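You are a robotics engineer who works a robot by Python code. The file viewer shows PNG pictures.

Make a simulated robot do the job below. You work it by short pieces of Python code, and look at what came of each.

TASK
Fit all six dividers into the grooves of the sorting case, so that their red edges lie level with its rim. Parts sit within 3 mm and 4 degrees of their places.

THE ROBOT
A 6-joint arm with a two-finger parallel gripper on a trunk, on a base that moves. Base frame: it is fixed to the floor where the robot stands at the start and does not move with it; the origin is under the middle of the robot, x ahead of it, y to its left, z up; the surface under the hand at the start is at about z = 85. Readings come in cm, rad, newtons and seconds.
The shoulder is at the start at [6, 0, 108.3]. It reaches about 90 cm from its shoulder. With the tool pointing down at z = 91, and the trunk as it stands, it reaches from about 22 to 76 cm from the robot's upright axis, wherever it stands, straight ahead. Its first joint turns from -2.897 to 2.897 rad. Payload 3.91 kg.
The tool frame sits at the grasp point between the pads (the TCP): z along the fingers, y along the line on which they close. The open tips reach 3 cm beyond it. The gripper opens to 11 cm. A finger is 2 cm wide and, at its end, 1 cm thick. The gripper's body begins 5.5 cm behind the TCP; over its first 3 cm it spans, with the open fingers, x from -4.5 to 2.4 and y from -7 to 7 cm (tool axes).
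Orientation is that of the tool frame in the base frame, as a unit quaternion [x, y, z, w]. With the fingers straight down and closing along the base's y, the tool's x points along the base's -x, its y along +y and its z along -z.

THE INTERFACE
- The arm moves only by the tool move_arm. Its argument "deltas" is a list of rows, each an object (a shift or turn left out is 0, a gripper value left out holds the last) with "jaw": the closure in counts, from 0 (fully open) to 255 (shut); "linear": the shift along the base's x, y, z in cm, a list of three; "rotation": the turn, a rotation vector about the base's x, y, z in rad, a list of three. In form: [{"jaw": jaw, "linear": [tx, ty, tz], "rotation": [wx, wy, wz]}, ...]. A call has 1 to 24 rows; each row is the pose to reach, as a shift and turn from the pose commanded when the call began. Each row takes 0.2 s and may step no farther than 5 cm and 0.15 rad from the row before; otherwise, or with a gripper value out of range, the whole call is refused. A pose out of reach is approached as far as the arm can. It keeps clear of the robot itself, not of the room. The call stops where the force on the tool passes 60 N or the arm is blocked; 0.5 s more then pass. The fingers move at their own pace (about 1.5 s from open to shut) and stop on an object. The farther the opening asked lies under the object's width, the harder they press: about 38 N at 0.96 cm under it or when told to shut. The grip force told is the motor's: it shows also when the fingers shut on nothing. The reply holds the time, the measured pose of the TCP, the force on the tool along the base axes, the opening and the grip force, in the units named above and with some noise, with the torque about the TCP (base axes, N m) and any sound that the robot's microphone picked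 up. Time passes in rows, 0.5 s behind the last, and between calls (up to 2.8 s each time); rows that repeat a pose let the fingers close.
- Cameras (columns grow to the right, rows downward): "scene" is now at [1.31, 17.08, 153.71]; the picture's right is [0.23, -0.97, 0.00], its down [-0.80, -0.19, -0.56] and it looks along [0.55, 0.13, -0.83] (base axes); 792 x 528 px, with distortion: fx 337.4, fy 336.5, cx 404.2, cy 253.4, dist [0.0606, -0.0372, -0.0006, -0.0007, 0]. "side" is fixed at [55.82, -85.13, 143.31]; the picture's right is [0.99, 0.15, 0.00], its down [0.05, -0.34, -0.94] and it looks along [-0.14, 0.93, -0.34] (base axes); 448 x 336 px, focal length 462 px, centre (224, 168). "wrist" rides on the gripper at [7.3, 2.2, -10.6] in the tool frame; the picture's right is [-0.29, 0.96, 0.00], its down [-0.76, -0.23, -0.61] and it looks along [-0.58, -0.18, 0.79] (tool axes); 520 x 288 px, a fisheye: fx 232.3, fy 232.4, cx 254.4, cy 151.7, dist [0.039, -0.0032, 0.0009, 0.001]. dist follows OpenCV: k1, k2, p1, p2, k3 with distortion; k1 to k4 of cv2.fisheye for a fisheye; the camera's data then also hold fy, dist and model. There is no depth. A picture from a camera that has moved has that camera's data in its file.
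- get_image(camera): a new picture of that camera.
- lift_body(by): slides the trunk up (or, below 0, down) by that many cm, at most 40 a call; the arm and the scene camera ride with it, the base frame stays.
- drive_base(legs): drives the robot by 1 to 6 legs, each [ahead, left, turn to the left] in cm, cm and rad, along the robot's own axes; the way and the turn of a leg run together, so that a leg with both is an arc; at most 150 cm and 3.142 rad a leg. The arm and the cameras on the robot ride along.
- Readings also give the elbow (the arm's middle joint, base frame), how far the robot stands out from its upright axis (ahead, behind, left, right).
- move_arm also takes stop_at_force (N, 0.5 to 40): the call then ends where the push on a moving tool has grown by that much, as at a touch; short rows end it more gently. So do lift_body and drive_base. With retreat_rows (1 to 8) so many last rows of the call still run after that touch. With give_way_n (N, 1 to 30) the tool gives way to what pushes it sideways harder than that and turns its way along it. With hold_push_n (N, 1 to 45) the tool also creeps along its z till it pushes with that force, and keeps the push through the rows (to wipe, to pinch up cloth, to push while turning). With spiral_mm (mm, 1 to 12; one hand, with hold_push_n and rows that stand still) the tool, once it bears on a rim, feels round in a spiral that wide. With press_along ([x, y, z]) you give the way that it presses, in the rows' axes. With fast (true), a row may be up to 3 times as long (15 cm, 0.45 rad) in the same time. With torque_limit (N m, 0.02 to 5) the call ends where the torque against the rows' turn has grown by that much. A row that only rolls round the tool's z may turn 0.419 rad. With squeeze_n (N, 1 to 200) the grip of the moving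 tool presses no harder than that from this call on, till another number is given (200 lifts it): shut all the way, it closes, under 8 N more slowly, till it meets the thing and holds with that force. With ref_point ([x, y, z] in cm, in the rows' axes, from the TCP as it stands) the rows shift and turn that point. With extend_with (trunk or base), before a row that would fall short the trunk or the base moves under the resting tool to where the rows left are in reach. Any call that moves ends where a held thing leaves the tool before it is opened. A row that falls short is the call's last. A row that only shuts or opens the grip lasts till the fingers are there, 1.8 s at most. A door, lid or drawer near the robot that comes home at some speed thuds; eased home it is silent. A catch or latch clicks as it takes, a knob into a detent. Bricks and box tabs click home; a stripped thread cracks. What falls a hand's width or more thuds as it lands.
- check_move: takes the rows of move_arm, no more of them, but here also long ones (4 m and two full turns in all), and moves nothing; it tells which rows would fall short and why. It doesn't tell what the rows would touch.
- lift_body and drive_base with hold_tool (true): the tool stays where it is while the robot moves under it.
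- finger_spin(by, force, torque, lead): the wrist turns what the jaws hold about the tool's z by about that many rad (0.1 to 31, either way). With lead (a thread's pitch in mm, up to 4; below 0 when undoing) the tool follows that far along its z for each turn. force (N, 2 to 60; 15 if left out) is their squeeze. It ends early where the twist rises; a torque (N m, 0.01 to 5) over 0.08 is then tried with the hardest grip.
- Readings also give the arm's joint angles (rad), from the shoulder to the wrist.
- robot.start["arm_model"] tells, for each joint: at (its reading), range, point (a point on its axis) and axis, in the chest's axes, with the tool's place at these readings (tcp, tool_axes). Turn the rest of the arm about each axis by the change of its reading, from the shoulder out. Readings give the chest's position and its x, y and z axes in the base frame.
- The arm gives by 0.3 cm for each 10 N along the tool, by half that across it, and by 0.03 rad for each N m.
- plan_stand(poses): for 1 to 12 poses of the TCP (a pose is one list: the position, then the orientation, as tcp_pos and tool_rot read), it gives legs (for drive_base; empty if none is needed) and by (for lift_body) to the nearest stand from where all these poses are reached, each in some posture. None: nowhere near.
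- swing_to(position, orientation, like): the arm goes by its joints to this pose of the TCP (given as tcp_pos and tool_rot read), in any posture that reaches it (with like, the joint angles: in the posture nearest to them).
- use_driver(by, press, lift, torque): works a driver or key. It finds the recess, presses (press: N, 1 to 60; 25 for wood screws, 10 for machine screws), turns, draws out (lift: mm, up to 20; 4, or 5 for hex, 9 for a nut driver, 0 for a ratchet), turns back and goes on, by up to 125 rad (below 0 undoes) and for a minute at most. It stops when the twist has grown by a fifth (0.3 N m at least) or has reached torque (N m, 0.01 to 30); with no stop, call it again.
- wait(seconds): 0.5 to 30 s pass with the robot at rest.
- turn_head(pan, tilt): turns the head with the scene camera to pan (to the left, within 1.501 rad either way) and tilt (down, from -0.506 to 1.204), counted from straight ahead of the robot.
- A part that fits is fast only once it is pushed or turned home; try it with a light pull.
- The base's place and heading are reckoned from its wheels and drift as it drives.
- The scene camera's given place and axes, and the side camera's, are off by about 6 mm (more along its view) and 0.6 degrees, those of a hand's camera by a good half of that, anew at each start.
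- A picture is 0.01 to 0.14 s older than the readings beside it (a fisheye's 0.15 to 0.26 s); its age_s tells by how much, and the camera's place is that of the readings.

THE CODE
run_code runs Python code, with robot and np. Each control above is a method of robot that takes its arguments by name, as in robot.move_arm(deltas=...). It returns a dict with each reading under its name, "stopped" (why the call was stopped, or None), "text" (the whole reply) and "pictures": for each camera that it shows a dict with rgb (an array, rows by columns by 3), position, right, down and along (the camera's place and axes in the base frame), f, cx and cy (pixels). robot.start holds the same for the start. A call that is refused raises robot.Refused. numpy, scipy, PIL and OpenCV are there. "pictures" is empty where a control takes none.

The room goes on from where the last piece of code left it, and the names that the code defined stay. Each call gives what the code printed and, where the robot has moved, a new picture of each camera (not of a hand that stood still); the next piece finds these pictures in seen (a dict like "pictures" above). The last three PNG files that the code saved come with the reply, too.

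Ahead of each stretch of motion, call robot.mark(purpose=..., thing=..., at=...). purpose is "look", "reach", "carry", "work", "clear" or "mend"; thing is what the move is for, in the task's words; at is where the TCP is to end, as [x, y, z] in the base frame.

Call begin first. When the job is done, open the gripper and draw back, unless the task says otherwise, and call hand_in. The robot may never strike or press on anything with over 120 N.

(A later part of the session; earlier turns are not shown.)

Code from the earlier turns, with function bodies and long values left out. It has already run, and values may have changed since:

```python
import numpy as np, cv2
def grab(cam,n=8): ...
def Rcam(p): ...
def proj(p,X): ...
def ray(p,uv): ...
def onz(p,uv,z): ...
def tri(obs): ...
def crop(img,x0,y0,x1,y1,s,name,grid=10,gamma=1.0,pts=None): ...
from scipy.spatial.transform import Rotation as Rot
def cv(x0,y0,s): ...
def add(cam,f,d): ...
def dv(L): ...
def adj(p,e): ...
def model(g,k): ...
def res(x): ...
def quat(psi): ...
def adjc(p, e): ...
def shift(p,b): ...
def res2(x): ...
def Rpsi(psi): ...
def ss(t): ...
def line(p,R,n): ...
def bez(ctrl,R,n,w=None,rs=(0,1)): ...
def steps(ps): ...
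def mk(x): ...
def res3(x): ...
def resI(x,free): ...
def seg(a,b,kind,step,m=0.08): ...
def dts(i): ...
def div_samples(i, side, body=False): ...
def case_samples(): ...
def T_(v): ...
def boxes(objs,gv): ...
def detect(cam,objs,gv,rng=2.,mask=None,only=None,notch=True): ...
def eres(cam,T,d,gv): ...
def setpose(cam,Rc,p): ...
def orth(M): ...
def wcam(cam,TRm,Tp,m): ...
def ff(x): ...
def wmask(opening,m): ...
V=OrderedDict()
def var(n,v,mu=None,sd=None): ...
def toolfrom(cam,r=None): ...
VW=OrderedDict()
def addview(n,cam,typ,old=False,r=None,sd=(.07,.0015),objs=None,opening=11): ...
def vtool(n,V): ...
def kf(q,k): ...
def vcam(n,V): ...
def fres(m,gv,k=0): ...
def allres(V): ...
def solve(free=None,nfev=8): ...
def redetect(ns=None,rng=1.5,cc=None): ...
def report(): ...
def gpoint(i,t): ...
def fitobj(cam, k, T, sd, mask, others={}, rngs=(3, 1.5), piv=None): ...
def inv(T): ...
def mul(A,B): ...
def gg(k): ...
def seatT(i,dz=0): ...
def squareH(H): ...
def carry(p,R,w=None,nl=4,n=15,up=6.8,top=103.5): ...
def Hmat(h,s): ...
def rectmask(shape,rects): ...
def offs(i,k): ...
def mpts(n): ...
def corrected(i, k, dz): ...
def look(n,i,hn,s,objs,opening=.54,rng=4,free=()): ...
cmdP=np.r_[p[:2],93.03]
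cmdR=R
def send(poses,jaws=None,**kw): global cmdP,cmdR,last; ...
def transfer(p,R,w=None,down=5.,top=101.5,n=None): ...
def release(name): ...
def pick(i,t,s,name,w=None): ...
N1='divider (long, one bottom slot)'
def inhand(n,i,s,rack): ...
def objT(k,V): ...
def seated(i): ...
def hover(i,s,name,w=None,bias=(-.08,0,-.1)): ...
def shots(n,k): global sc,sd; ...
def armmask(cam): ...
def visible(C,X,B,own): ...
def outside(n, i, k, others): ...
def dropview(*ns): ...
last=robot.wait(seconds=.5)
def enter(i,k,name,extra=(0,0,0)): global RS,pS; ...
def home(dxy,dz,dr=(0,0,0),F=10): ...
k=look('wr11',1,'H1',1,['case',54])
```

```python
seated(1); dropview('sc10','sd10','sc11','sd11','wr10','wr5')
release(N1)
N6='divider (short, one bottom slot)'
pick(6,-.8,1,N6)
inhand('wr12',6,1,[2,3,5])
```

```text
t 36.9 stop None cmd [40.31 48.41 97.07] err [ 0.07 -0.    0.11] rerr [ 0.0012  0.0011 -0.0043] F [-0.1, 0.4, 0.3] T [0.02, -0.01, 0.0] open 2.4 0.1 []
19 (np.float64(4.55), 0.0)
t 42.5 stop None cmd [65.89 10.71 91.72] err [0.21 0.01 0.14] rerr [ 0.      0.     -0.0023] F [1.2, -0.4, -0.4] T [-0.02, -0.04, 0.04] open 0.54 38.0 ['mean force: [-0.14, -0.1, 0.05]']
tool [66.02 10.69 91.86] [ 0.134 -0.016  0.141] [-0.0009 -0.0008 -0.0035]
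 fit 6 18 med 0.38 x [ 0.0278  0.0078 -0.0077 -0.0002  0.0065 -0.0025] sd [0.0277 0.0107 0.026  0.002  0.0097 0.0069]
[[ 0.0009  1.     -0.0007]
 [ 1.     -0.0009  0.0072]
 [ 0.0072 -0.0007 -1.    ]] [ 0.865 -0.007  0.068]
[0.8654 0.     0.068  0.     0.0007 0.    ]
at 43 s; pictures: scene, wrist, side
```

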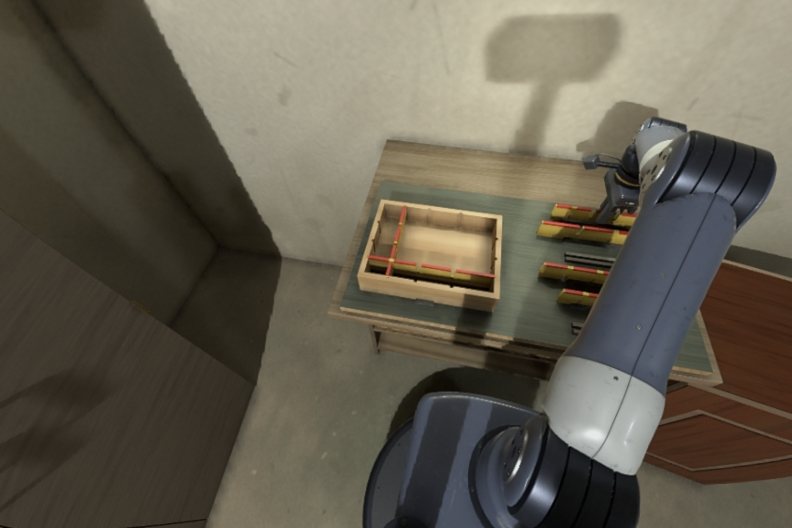

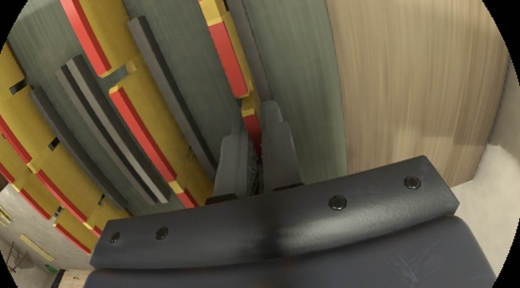

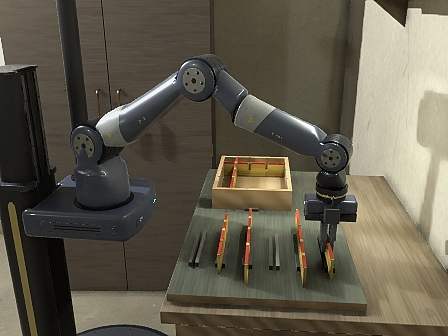

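```python
def hover(i,s,name,w=None,bias=(-.13,0,-.12),rb=(0,-.001,0)):
    TT=mul(seatT(i,5.9),inv(Hmat(V['H%d'%i],s))); p=TT[1]+bias; R=Rot.from_rotvec(rb)*Rot.from_matrix(TT[0])
    for n in range(10,40):
        ps=carry(p+[0,0,.35],R,w,n=n); st=steps(ps)
        if st[0]<4.7 and st[1]<.146: break
    ps+=[(p+[0,0,z],R) for z in(.12,.03,0)]
    print(len(ps),st)
    robot.mark(purpose='carry',thing=name,at=[float(v) for v in TT[1]-[0,0,5.9]])
    return send(ps)
hover(6,1,N6,rb=(0,-.001,.002))
k=look('wr13',6,'H6',1,['case',54,51,5]); shots('wr13',k); o=outside('13',6,k,[54,51])
```

```text
23 (np.float64(4.59), 0.133)
t 47.9 stop None cmd [47.13 51.34 98.78] err [0.08 0.07 0.07] rerr [ 0.0001 -0.0043 -0.0041] F [0.1, 0.6, -0.6] T [-0.04, 0.0, 0.02] open 0.54 38.0 []
wr13 {'case': (151, 0.17), 54: (61, 0.21), 51: (63, 0.15), 5: (99, 0.12), 806: (18, 0.61)} H [0.8633 0.0007 0.0812 0.0003 0.0005 0.0001]
tool [47.16 51.41 98.81] -cmd [0.028 0.069 0.033] [ 0.002  -0.0054 -0.005 ]
offset (case axes) [-0.097  0.076  5.795] [ 0.0014 -0.0067 -0.003 ]
fixed cams [35, 46] [-0.093 -0.018  5.916] [ 0.0016 -0.0078 -0.0044] sd(own axes) [0.036 0.028 0.033 0.003 0.003 0.005] ncam [-0.0028  0.0382 -0.0199 -0.0002 -0.0002 -0.0009]
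at 48 s; pictures: scene, wrist, side, a.png, c.png, b.png
```

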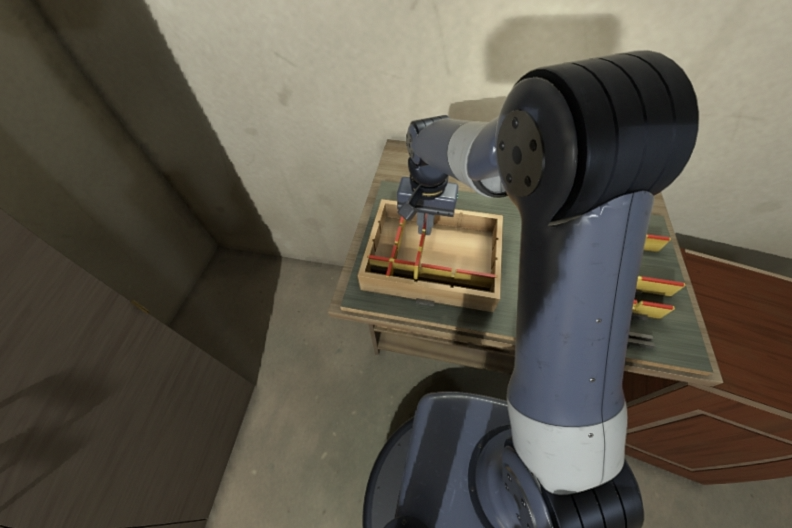

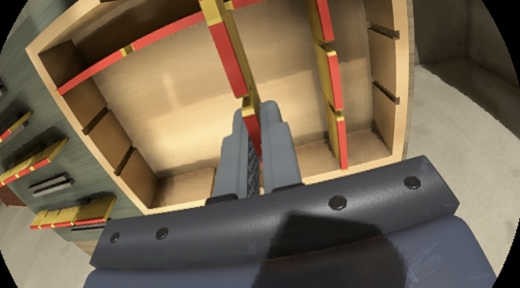

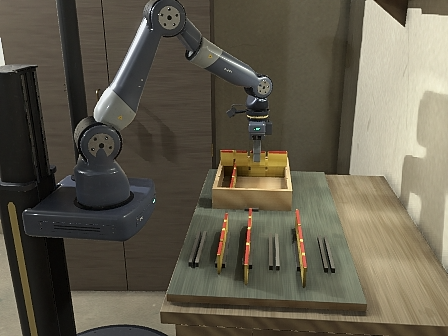

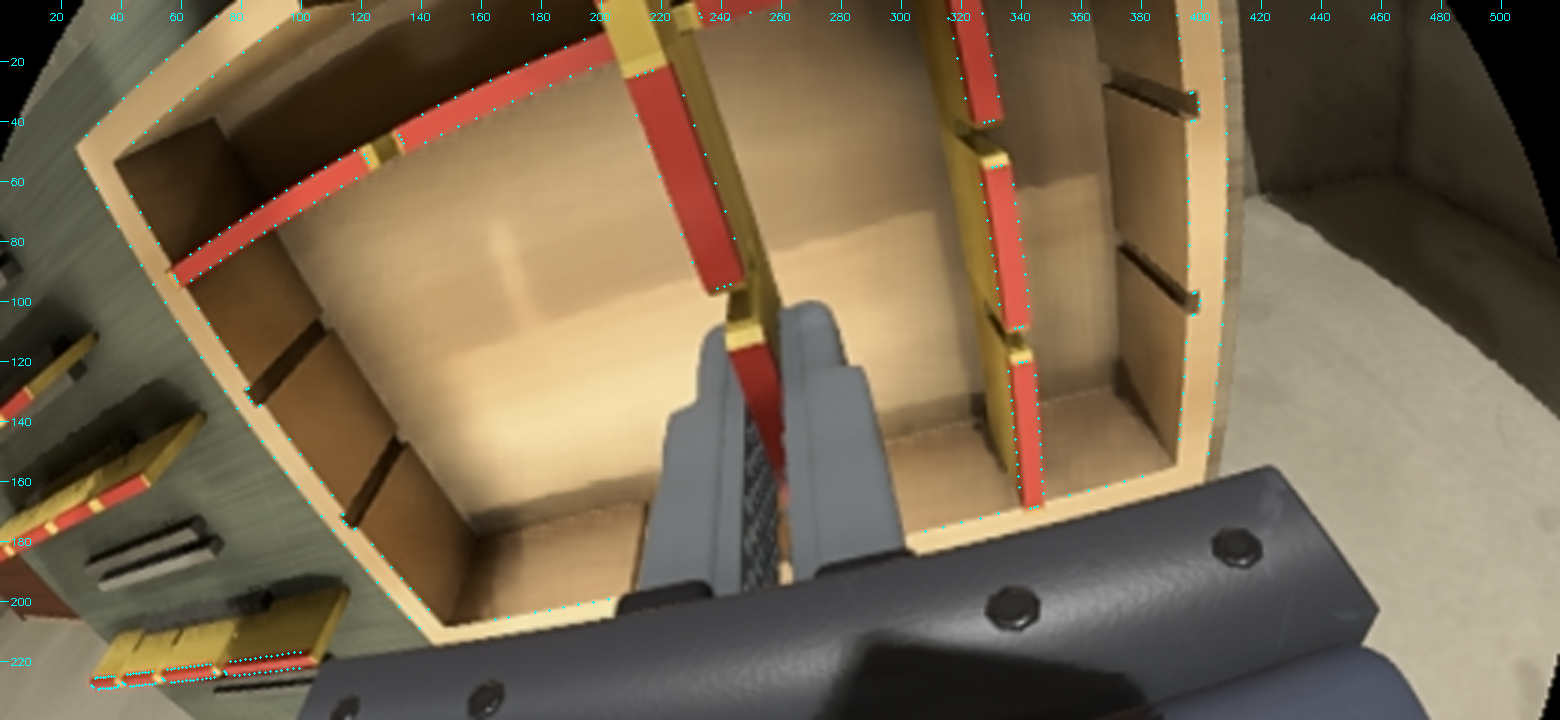

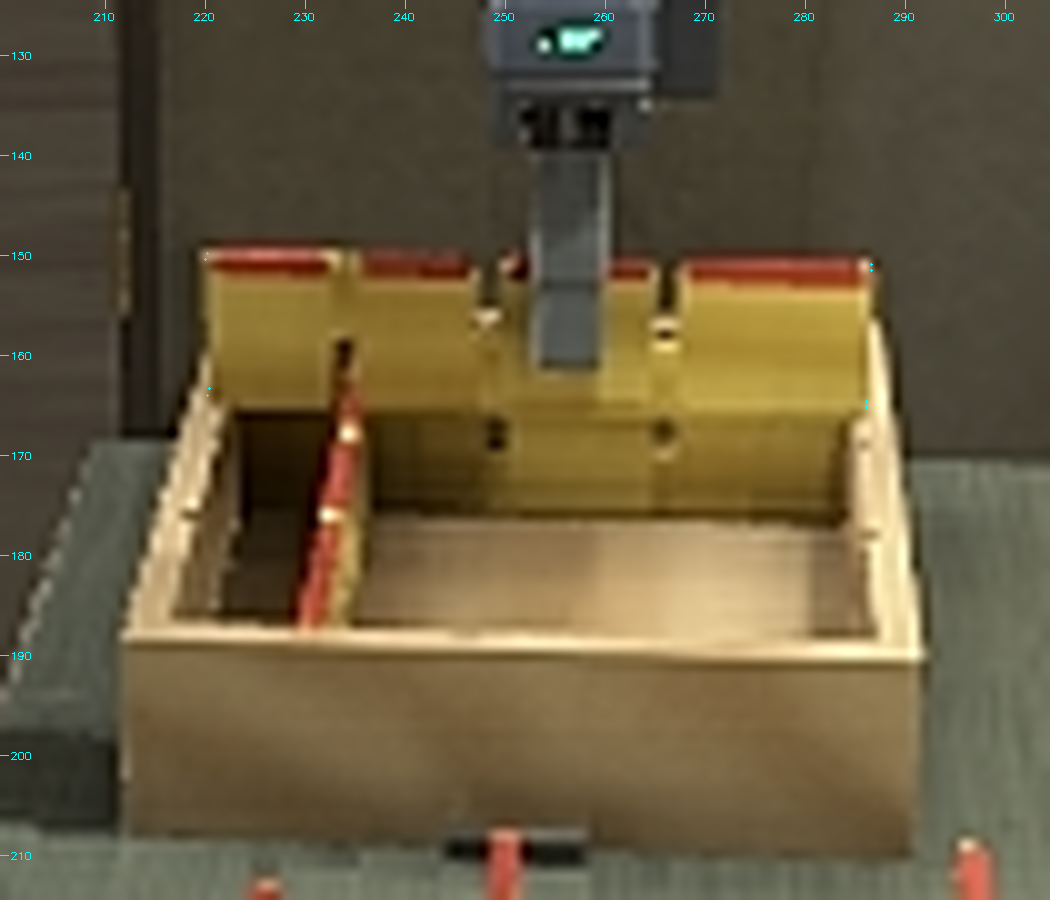

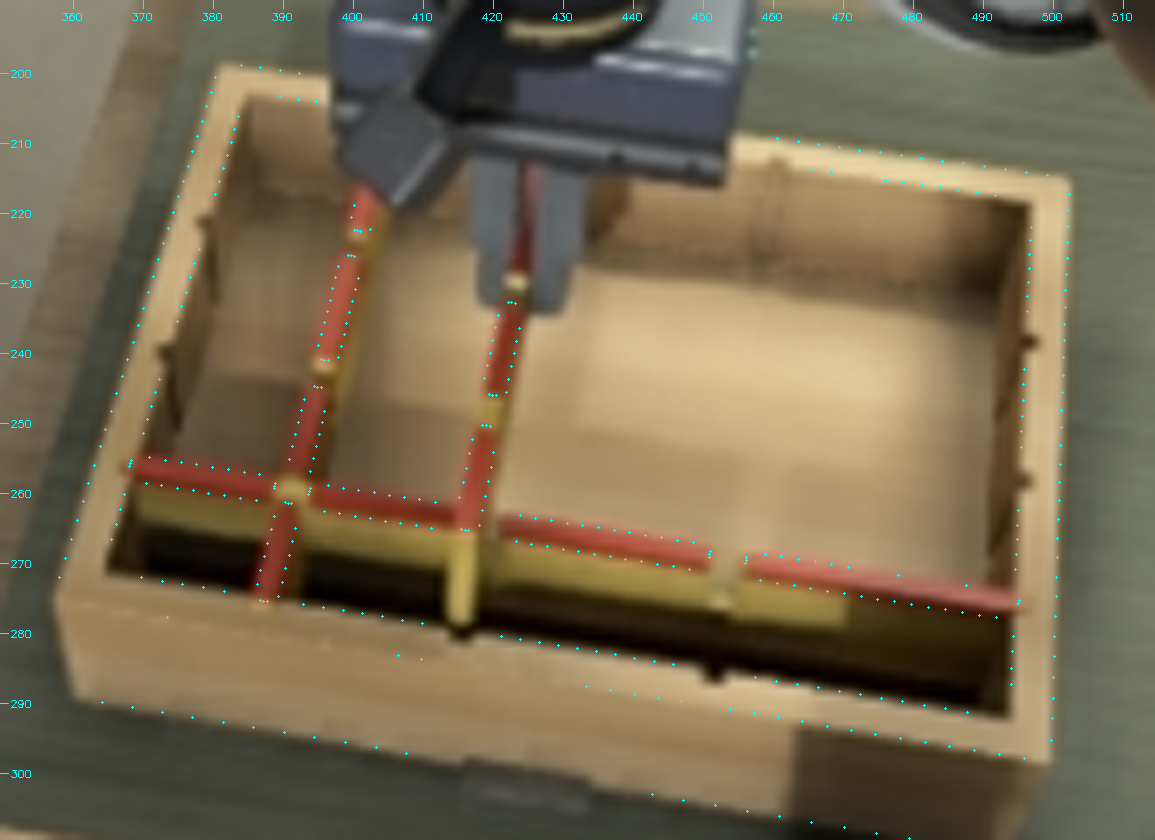

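```python
def enter(dp,dr,name):
    Rc=objT('case',V)[0]; pS=cmdP-Rc@np.array(dp); RS=Rot.from_rotvec(-Rc@np.array(dr))*cmdR
    robot.mark(purpose='carry',thing=name,at=[float(v) for v in pS])
    return send([(pS+[0,0,z],RS) for z in(5.6,5.3,5.08,4.85,4.6,4.3,4.05,3.9)],stop_at_force=6)
enter((-.06,.01,5.87),(.001,-.004,-.003),N6)
k=look('wr14',6,'H6',1,['case',54,51,5]); shots('wr14',k); o=outside('14',6,k,[54,51])
```

```text
t 49.8 stop None cmd [47.19 51.33 96.81] err [ 0.13 -0.    0.13] rerr [-0.001   0.0017 -0.0031] F [0.2, 2.7, 0.7] T [0.12, -0.01, 0.04] open 0.54 37.8 []
wr14 {'case': (124, 0.13), 54: (49, 0.19), 51: (64, 0.16), 5: (99, 0.15), 906: (18, 0.39)} H [ 0.8624 -0.0003  0.0859  0.0006  0.0003  0.    ]
tool [47.25 51.31 97.02] -cmd [ 0.056 -0.029  0.212] [ 0.0003 -0.0008 -0.004 ]
offset (case axes) [-0.012 -0.037  4.006] [-0.0013  0.0018  0.001 ]
fixed cams [31, 41] [-0.031 -0.058  3.996] [-0.0013  0.0003 -0.0002] sd(own axes) [0.038 0.035 0.034 0.003 0.003 0.005] ncam [ 0.0003  0.0397 -0.0206 -0.0002 -0.0002 -0.0009]
at 50 s; pictures: scene, wrist, side, a.png, c.png, b.png
```

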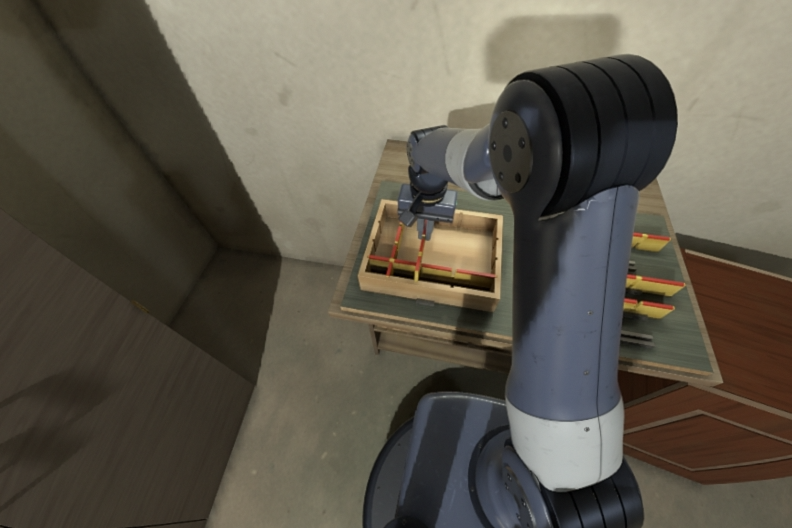

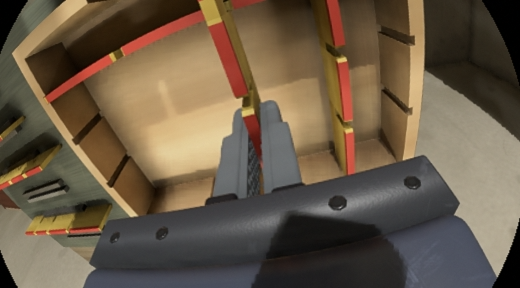

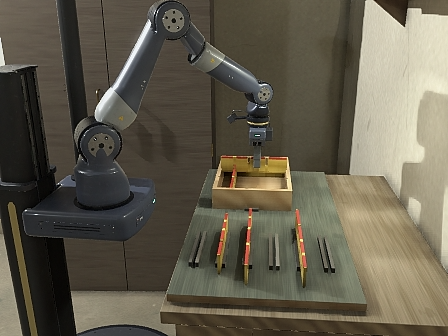

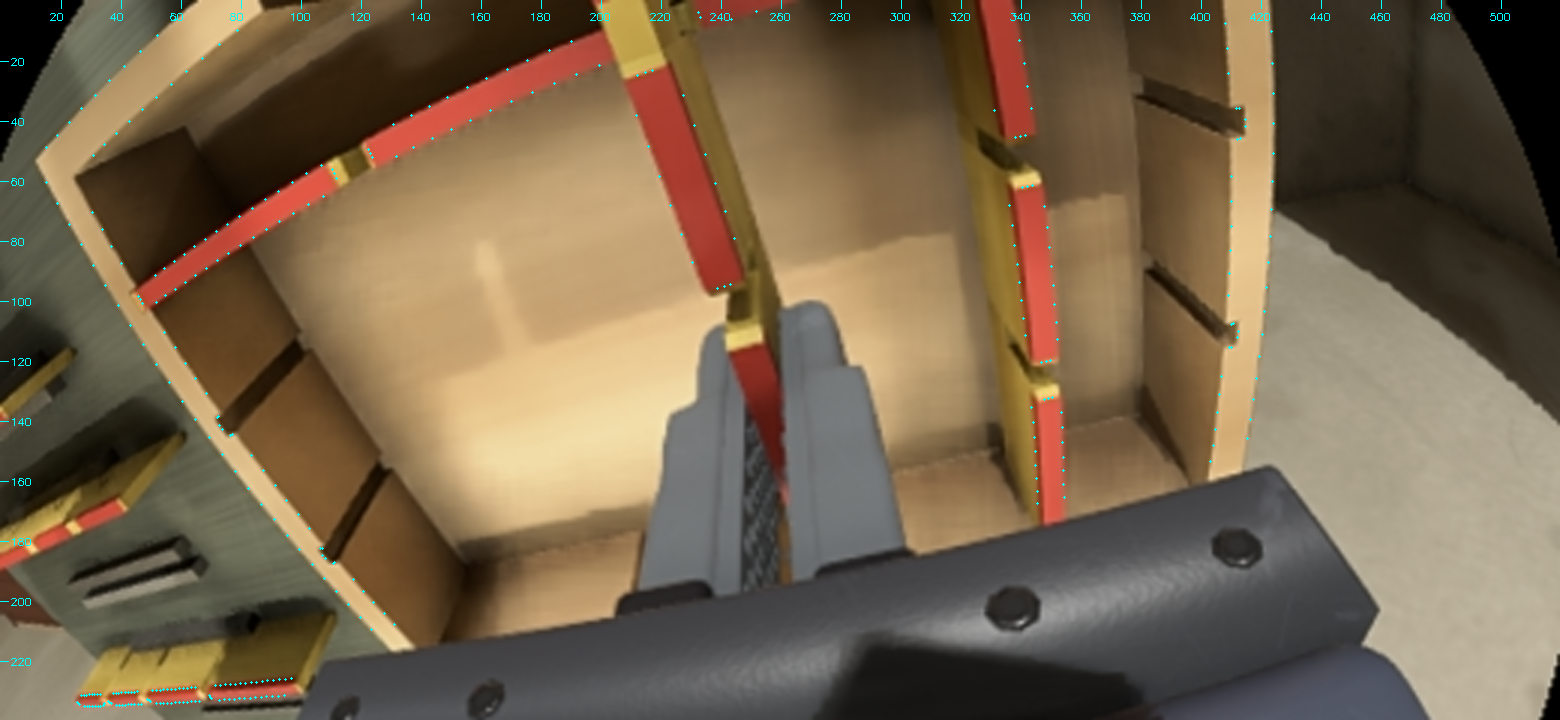

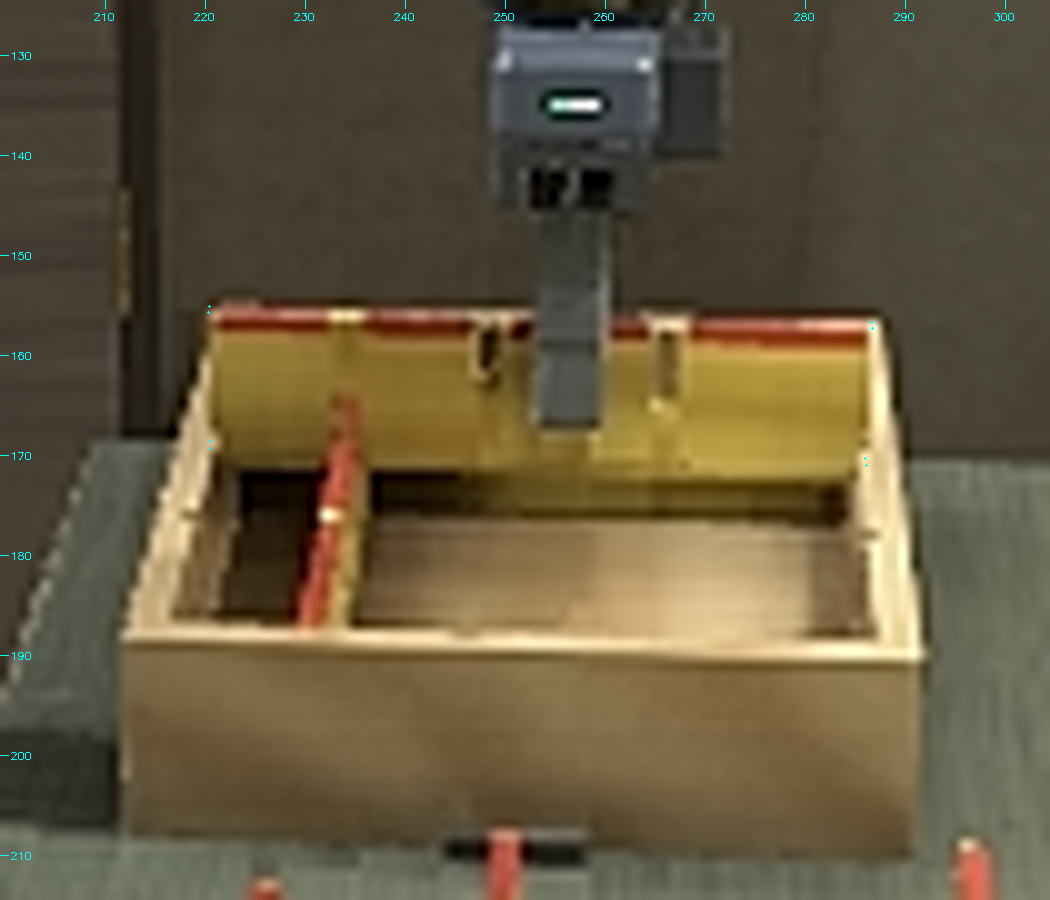

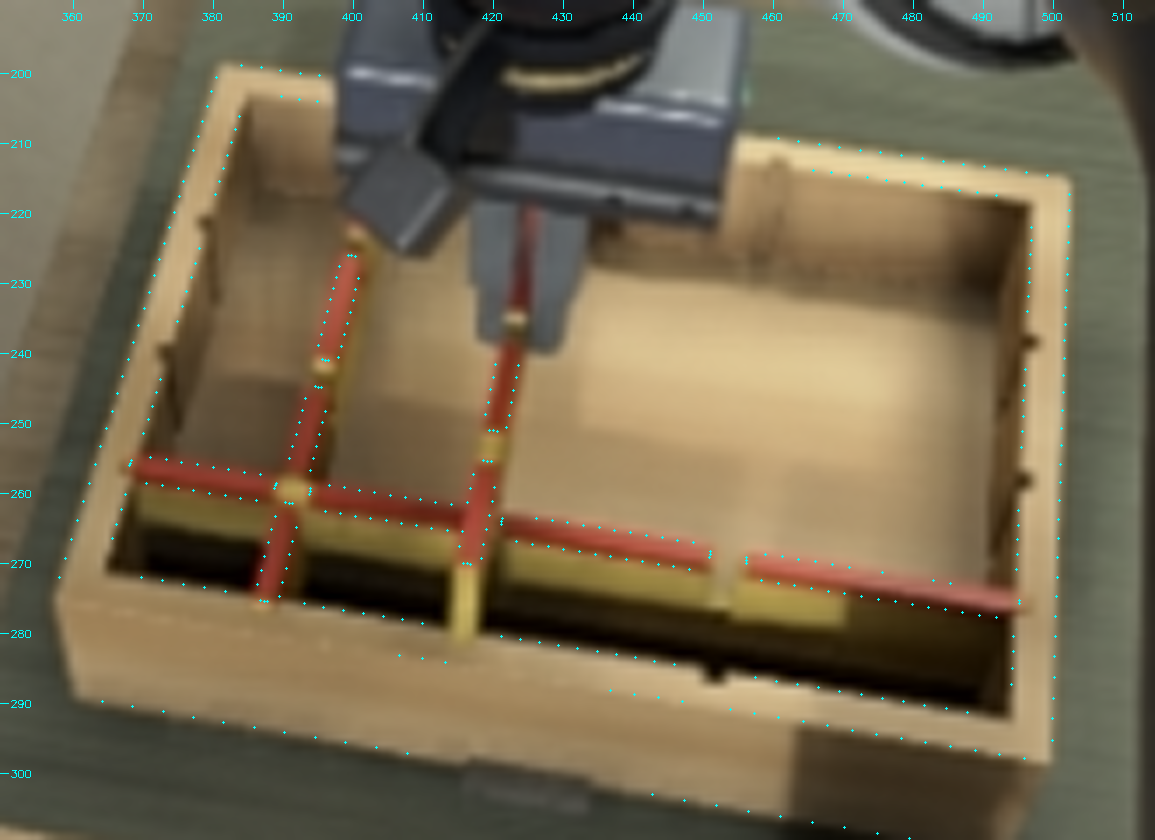

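```python
home((0,.09),4.0)
k=look('wr15',6,'H6',1,['case',54,51,5]); shots('wr15',k); o=outside('15',6,k,[54,51])
```

```text
t 52.8 stop stopped in row 12: the force on the tool changed by as much as was asked; the commanded pose now lies on the row's line, as far along as the tool got cmd [47.19 51.42 93.  ] err [ 0.03 -0.01  0.05] rerr [-0.0009 -0.0003 -0.0051] F [-0.8, -0.8, 0.7] T [-0.03, -0.06, 0.0] open 0.54 38.1 []
wr15 {'case': (87, 0.18), 54: (33, 0.59), 51: (72, 0.18), 5: (98, 0.07), 1006: (18, 0.42)} H [ 0.8616 -0.001   0.0872  0.0009  0.0002 -0.    ]
tool [47.24 51.33 93.02] -cmd [ 0.043 -0.093  0.016] [ 0.0003 -0.0013 -0.005 ]
offset (case axes) [-0.023 -0.011  0.002] [-0.0017  0.0012  0.    ]
fixed cams [33, 38] [-0.095  0.015  0.118] [-0.0018  0.0019 -0.0008] sd(own axes) [0.038 0.035 0.036 0.003 0.003 0.005] ncam [-0.002   0.0274 -0.0261 -0.     -0.0001 -0.0007]
at 53 s; pictures: scene, wrist, side, a.png, c.png, b.png
```

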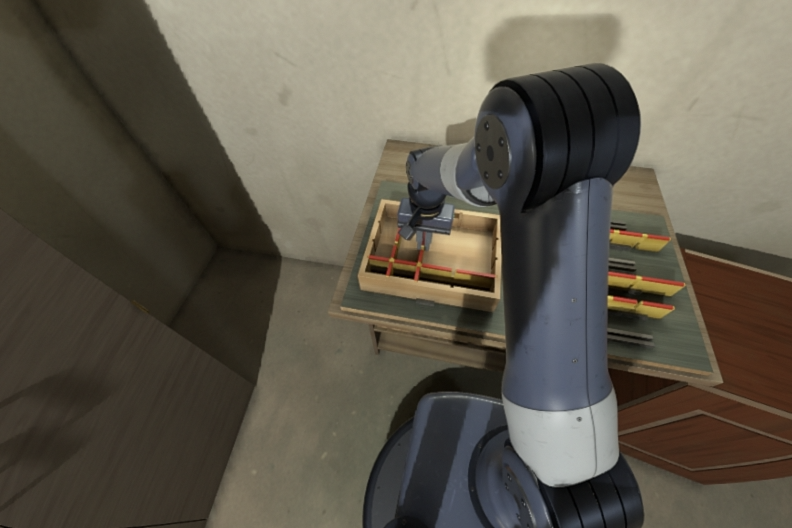

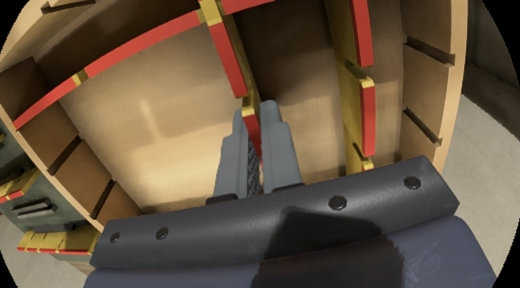

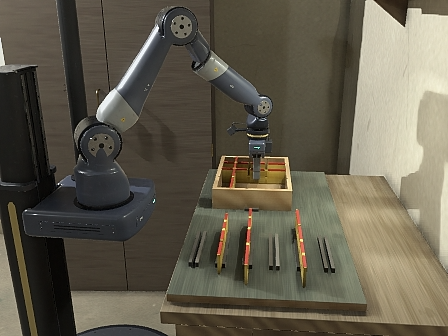

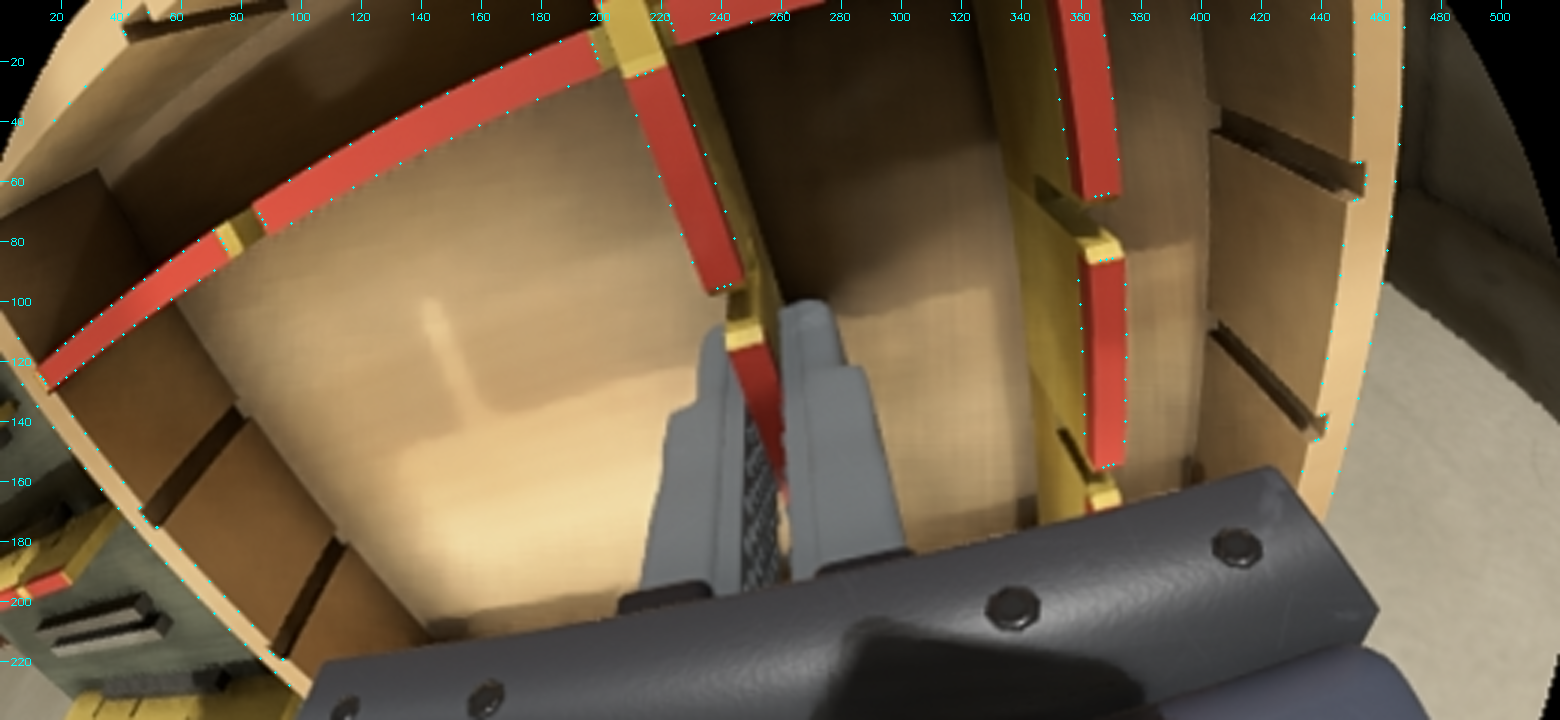

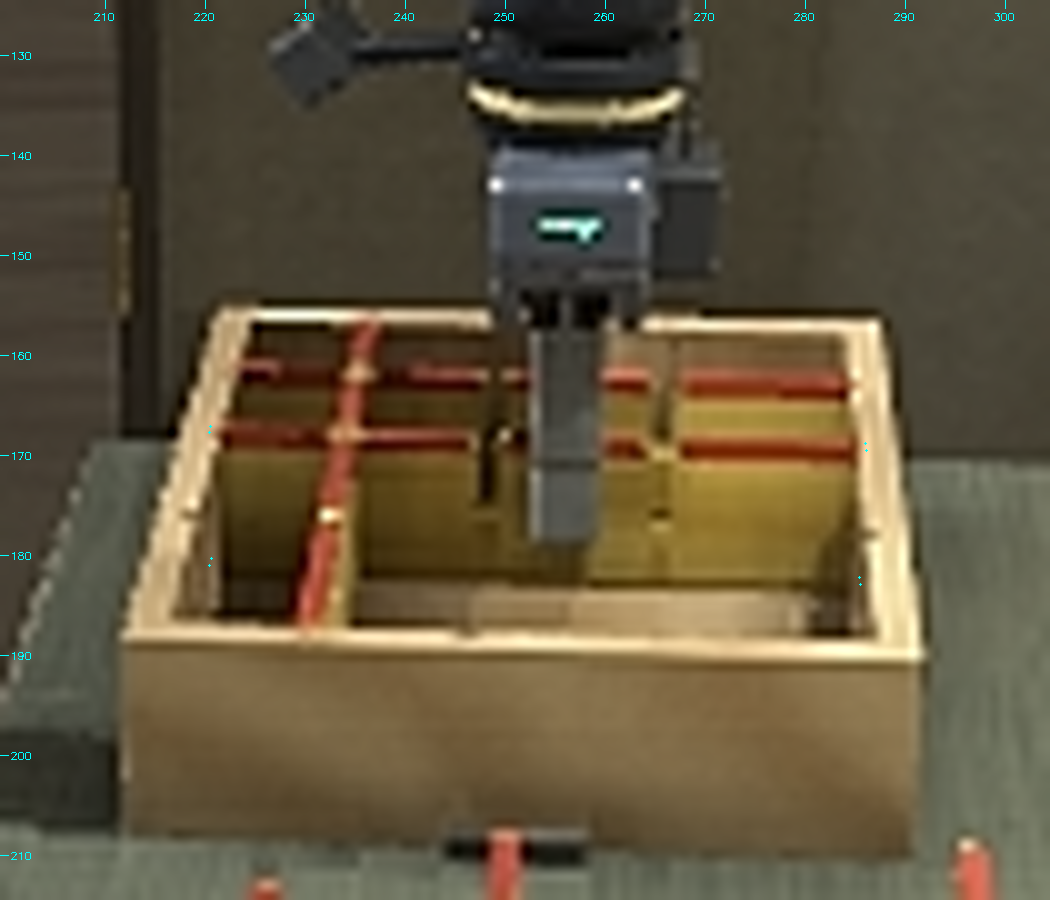

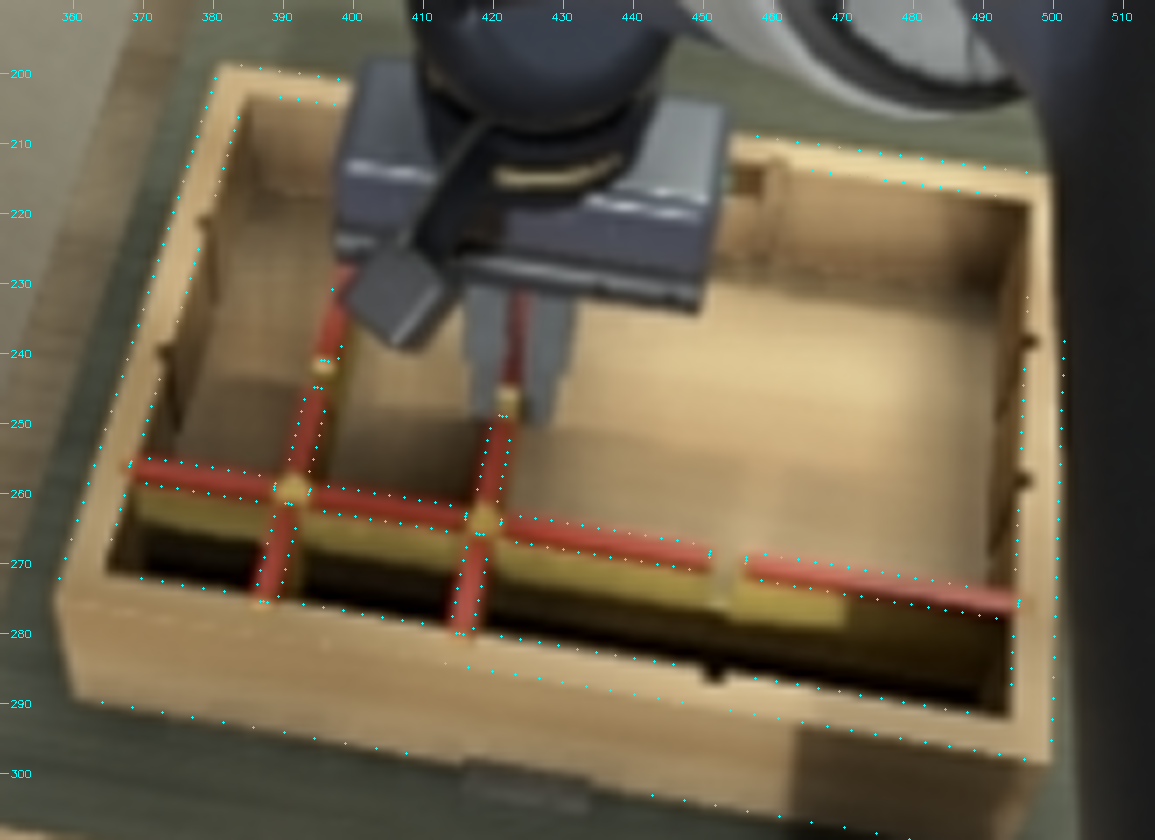

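```python
seated(6); dropview('sc13','sd13','sc14','sd14','sc15','sd15','wr13','wr14')
release(N6)
N5='divider (long, two bottom slots)'
pick(5,0,-1,N5)
inhand('wr16',5,1,[2,3])
crop(VW['wr16']['cam']['avg'],0,0,520,240,3,'a.png',grid=20,pts=mpts('wr16'))
```

```text
t 54.3 stop None cmd [47.19 51.42 97.5 ] err [ 0.05 -0.03 -0.01] rerr [-0.005   0.0016 -0.0051] F [1.2, 0.3, -0.5] T [-0.01, 0.0, 0.0] open 2.39 0.1 []
18 (np.float64(4.48), 0.142)
t 60.0 stop None cmd [59.88 11.3  91.72] err [ 0.09 -0.02  0.02] rerr [-0.0001  0.0028  0.0005] F [0.4, -0.6, -0.1] T [0.02, 0.0, 0.03] open 0.53 38.2 ['mean force: [-0.09, -0.03, 0.07]']
tool [59.91 11.11 91.7 ] [ 0.033 -0.19  -0.015] [ 0.0017  0.0034 -0.0004]
 fit 5 17 med 0.13 x [ 0.0763 -0.     -0.0062 -0.0001  0.0026 -0.0009] sd [0.0234 0.1    0.0294 0.002  0.0094 0.0041]
[[-0.0022  1.     -0.0017]
 [ 1.      0.0022  0.006 ]
 [ 0.006  -0.0017 -1.    ]] [-0.227  0.001 -0.089]
[-0.2273  0.     -0.0888  0.      0.0017  0.    ]
at 60 s; pictures: scene, wrist, side, a.png
```

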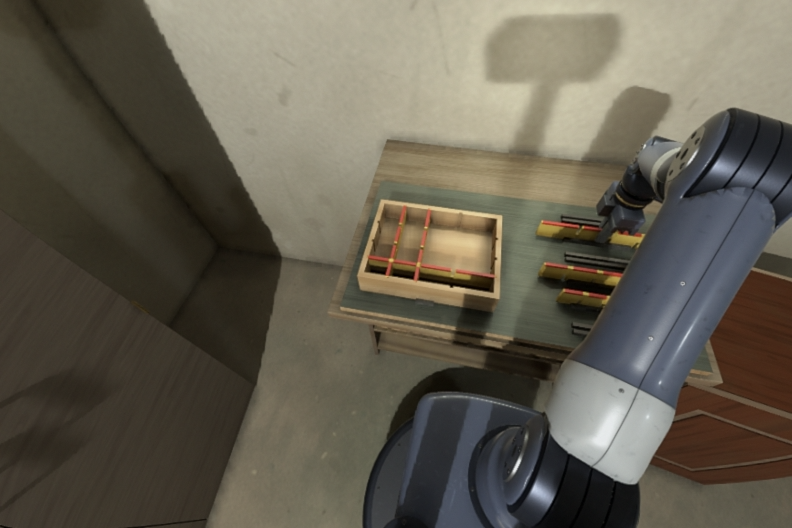

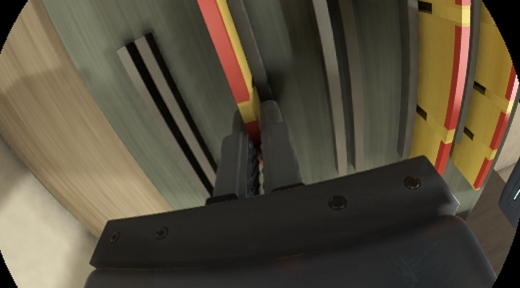

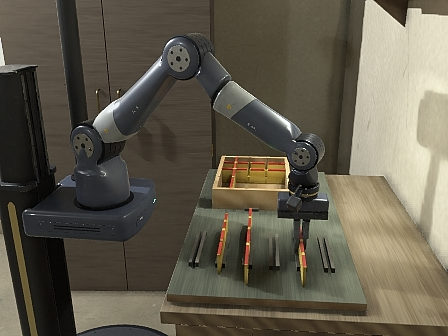

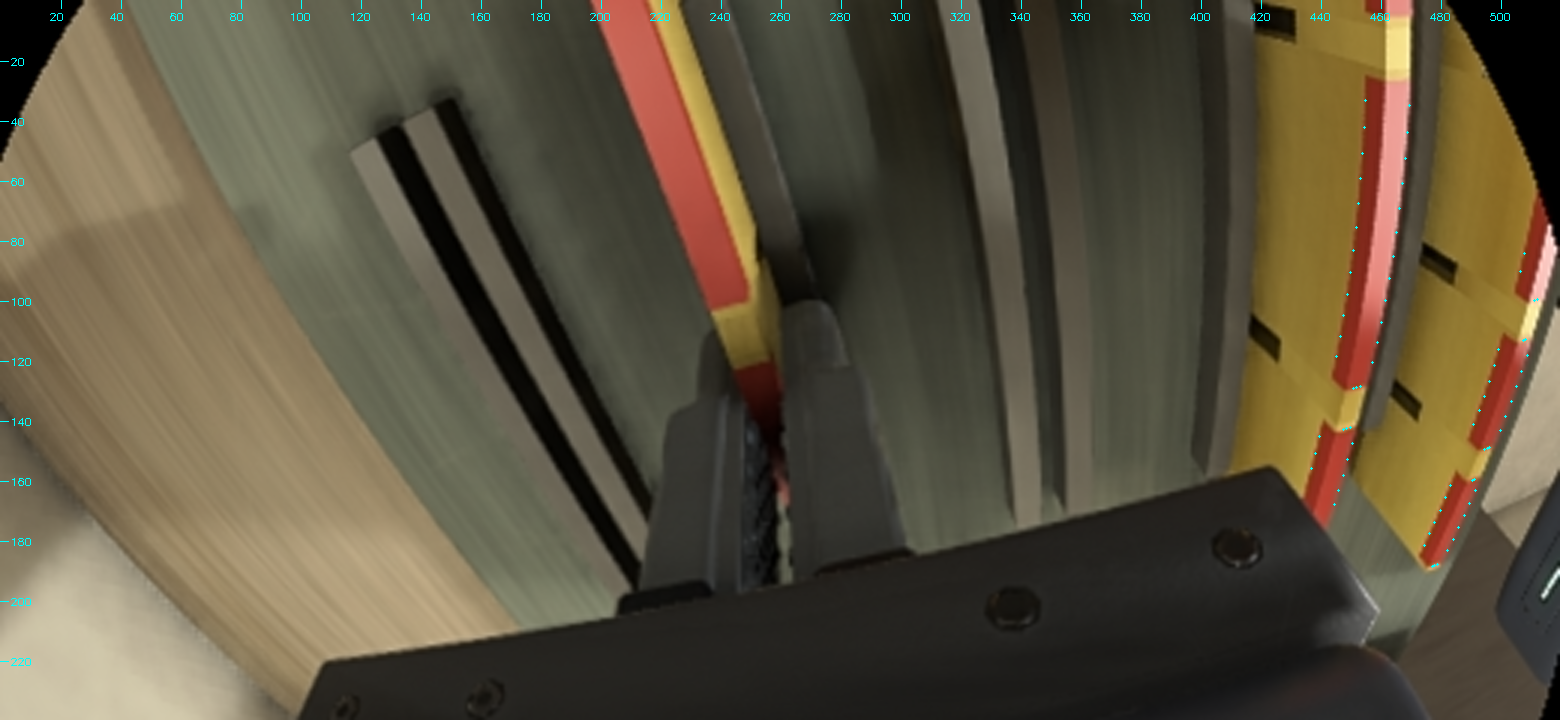

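```python
_wm=wmask
def wmask(opening,m):
    k=_wm(opening,m).astype(np.uint8)
    if opening<1: cv2.fillPoly(k,[np.array([(234,90),(247,87),(256,124),(246,126)])],1)
    return k>0
Rt,pt=vtool('wr16',V); T,d=fitobj(vcam('wr16',V),5,objT(5,V),[.1,.1,.03,.002,.01,.01],wmask(.54,V['M']),rngs=(5,3,2))
H=mul(inv((Rt,pt)),T); print(H[1]); var('H5',[H[1][0],0,H[1][2],0,.0017,0],sd=[.08,.015,.07,.003,.003,.002])
TT=mul(seatT(5,5.9),inv(Hmat(V['H5'],1))); pe=TT[1]+[-.17,0,-.12]; Re=Rot.from_rotvec([0,-.002,0])*Rot.from_matrix(TT[0])
p0=cmdP.copy(); Rs=cmdR
robot.mark(purpose='carry',thing=N5,at=[float(v) for v in TT[1]-[0,0,5.9]])
ps=[(p0+[dx,dy,z],Rot.from_rotvec([0,0,-a])*Rs) for dx,dy,z,a in((0,0,.6,0),(0,0,2,0),(0,0,4.2,.02),(0,0,6.5,.11),(-.3,.7,8.3,.25),(-.8,2,9.2,.39))]
send(ps)
w=(Re*cmdR.inv()).as_rotvec(); print(w); a=cmdP.copy(); inc=np.r_[.7,np.ones(18),.75,.4]; fr=np.cumsum(inc)/inc.sum()
ps=[]
for i in range(21):
    u=(i+1)/21; t=.85*ss(u)+.15*(1-(1-u)**2); q=a+(pe-a)*t; q[2]=a[2]+(pe[2]+.35-a[2])*u**3+1.2*np.sin(np.pi*u)
    ps.append((q,Rot.from_rotvec(w*fr[i])*cmdR))
ps+=[(pe+[0,0,z],Re) for z in(.12,.03,0)]
print(steps(ps)); assert w[2]<0
send(ps)
k=look('wr17',5,'H5',1,['case',54,51,56]); shots('wr17',k); o=outside('17',5,k,[54,51,56])
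```

```text
fit 5 22 med 0.09 x [ 0.0787 -0.1683  0.0004 -0.0001  0.0029 -0.0006] sd [0.0224 0.0186 0.0289 0.002  0.0094 0.0038]
[-0.39556864  0.00281175 -0.09507285]
t 61.6 stop None cmd [ 59.08  13.3  100.92] err [-0.01 -0.09  0.12] rerr [0.     0.     0.0011] F [0.0, -0.3, -0.2] T [0.01, -0.03, 0.01] open 0.53 37.9 []
[ 0.00238115 -0.0028978  -2.75259215]
(np.float64(2.62), 0.139)
t 67.2 stop None cmd [44.81 49.15 98.61] err [ 0.12  0.01 -0.06] rerr [-0.0011 -0.0008 -0.0013] F [-0.7, -1.1, -0.4] T [-0.01, -0.02, 0.0] open 0.53 37.8 []
wr17 {'case': (103, 0.21), 54: (26, 0.3), 51: (38, 0.2), 56: (77, 0.46), 1105: (24, 0.33)} H [-0.4261  0.0009 -0.0609  0.0004  0.0012  0.0002]
tool [45.   49.34 98.64] -cmd [0.197 0.194 0.031] [-0.0017  0.0013  0.    ]
offset (case axes) [0.035 0.162 5.778] [-0.0022 -0.0002 -0.0002]
fixed cams [87, 70] [ 0.023 -0.006  5.689] [-0.0012 -0.0003 -0.0039] sd(own axes) [0.021 0.025 0.03  0.003 0.003 0.002] ncam [ 0.0007  0.0311 -0.0257  0.0001 -0.0001 -0.0005]
at 67 s; pictures: scene, wrist, side, a.png, c.png, b.png
```

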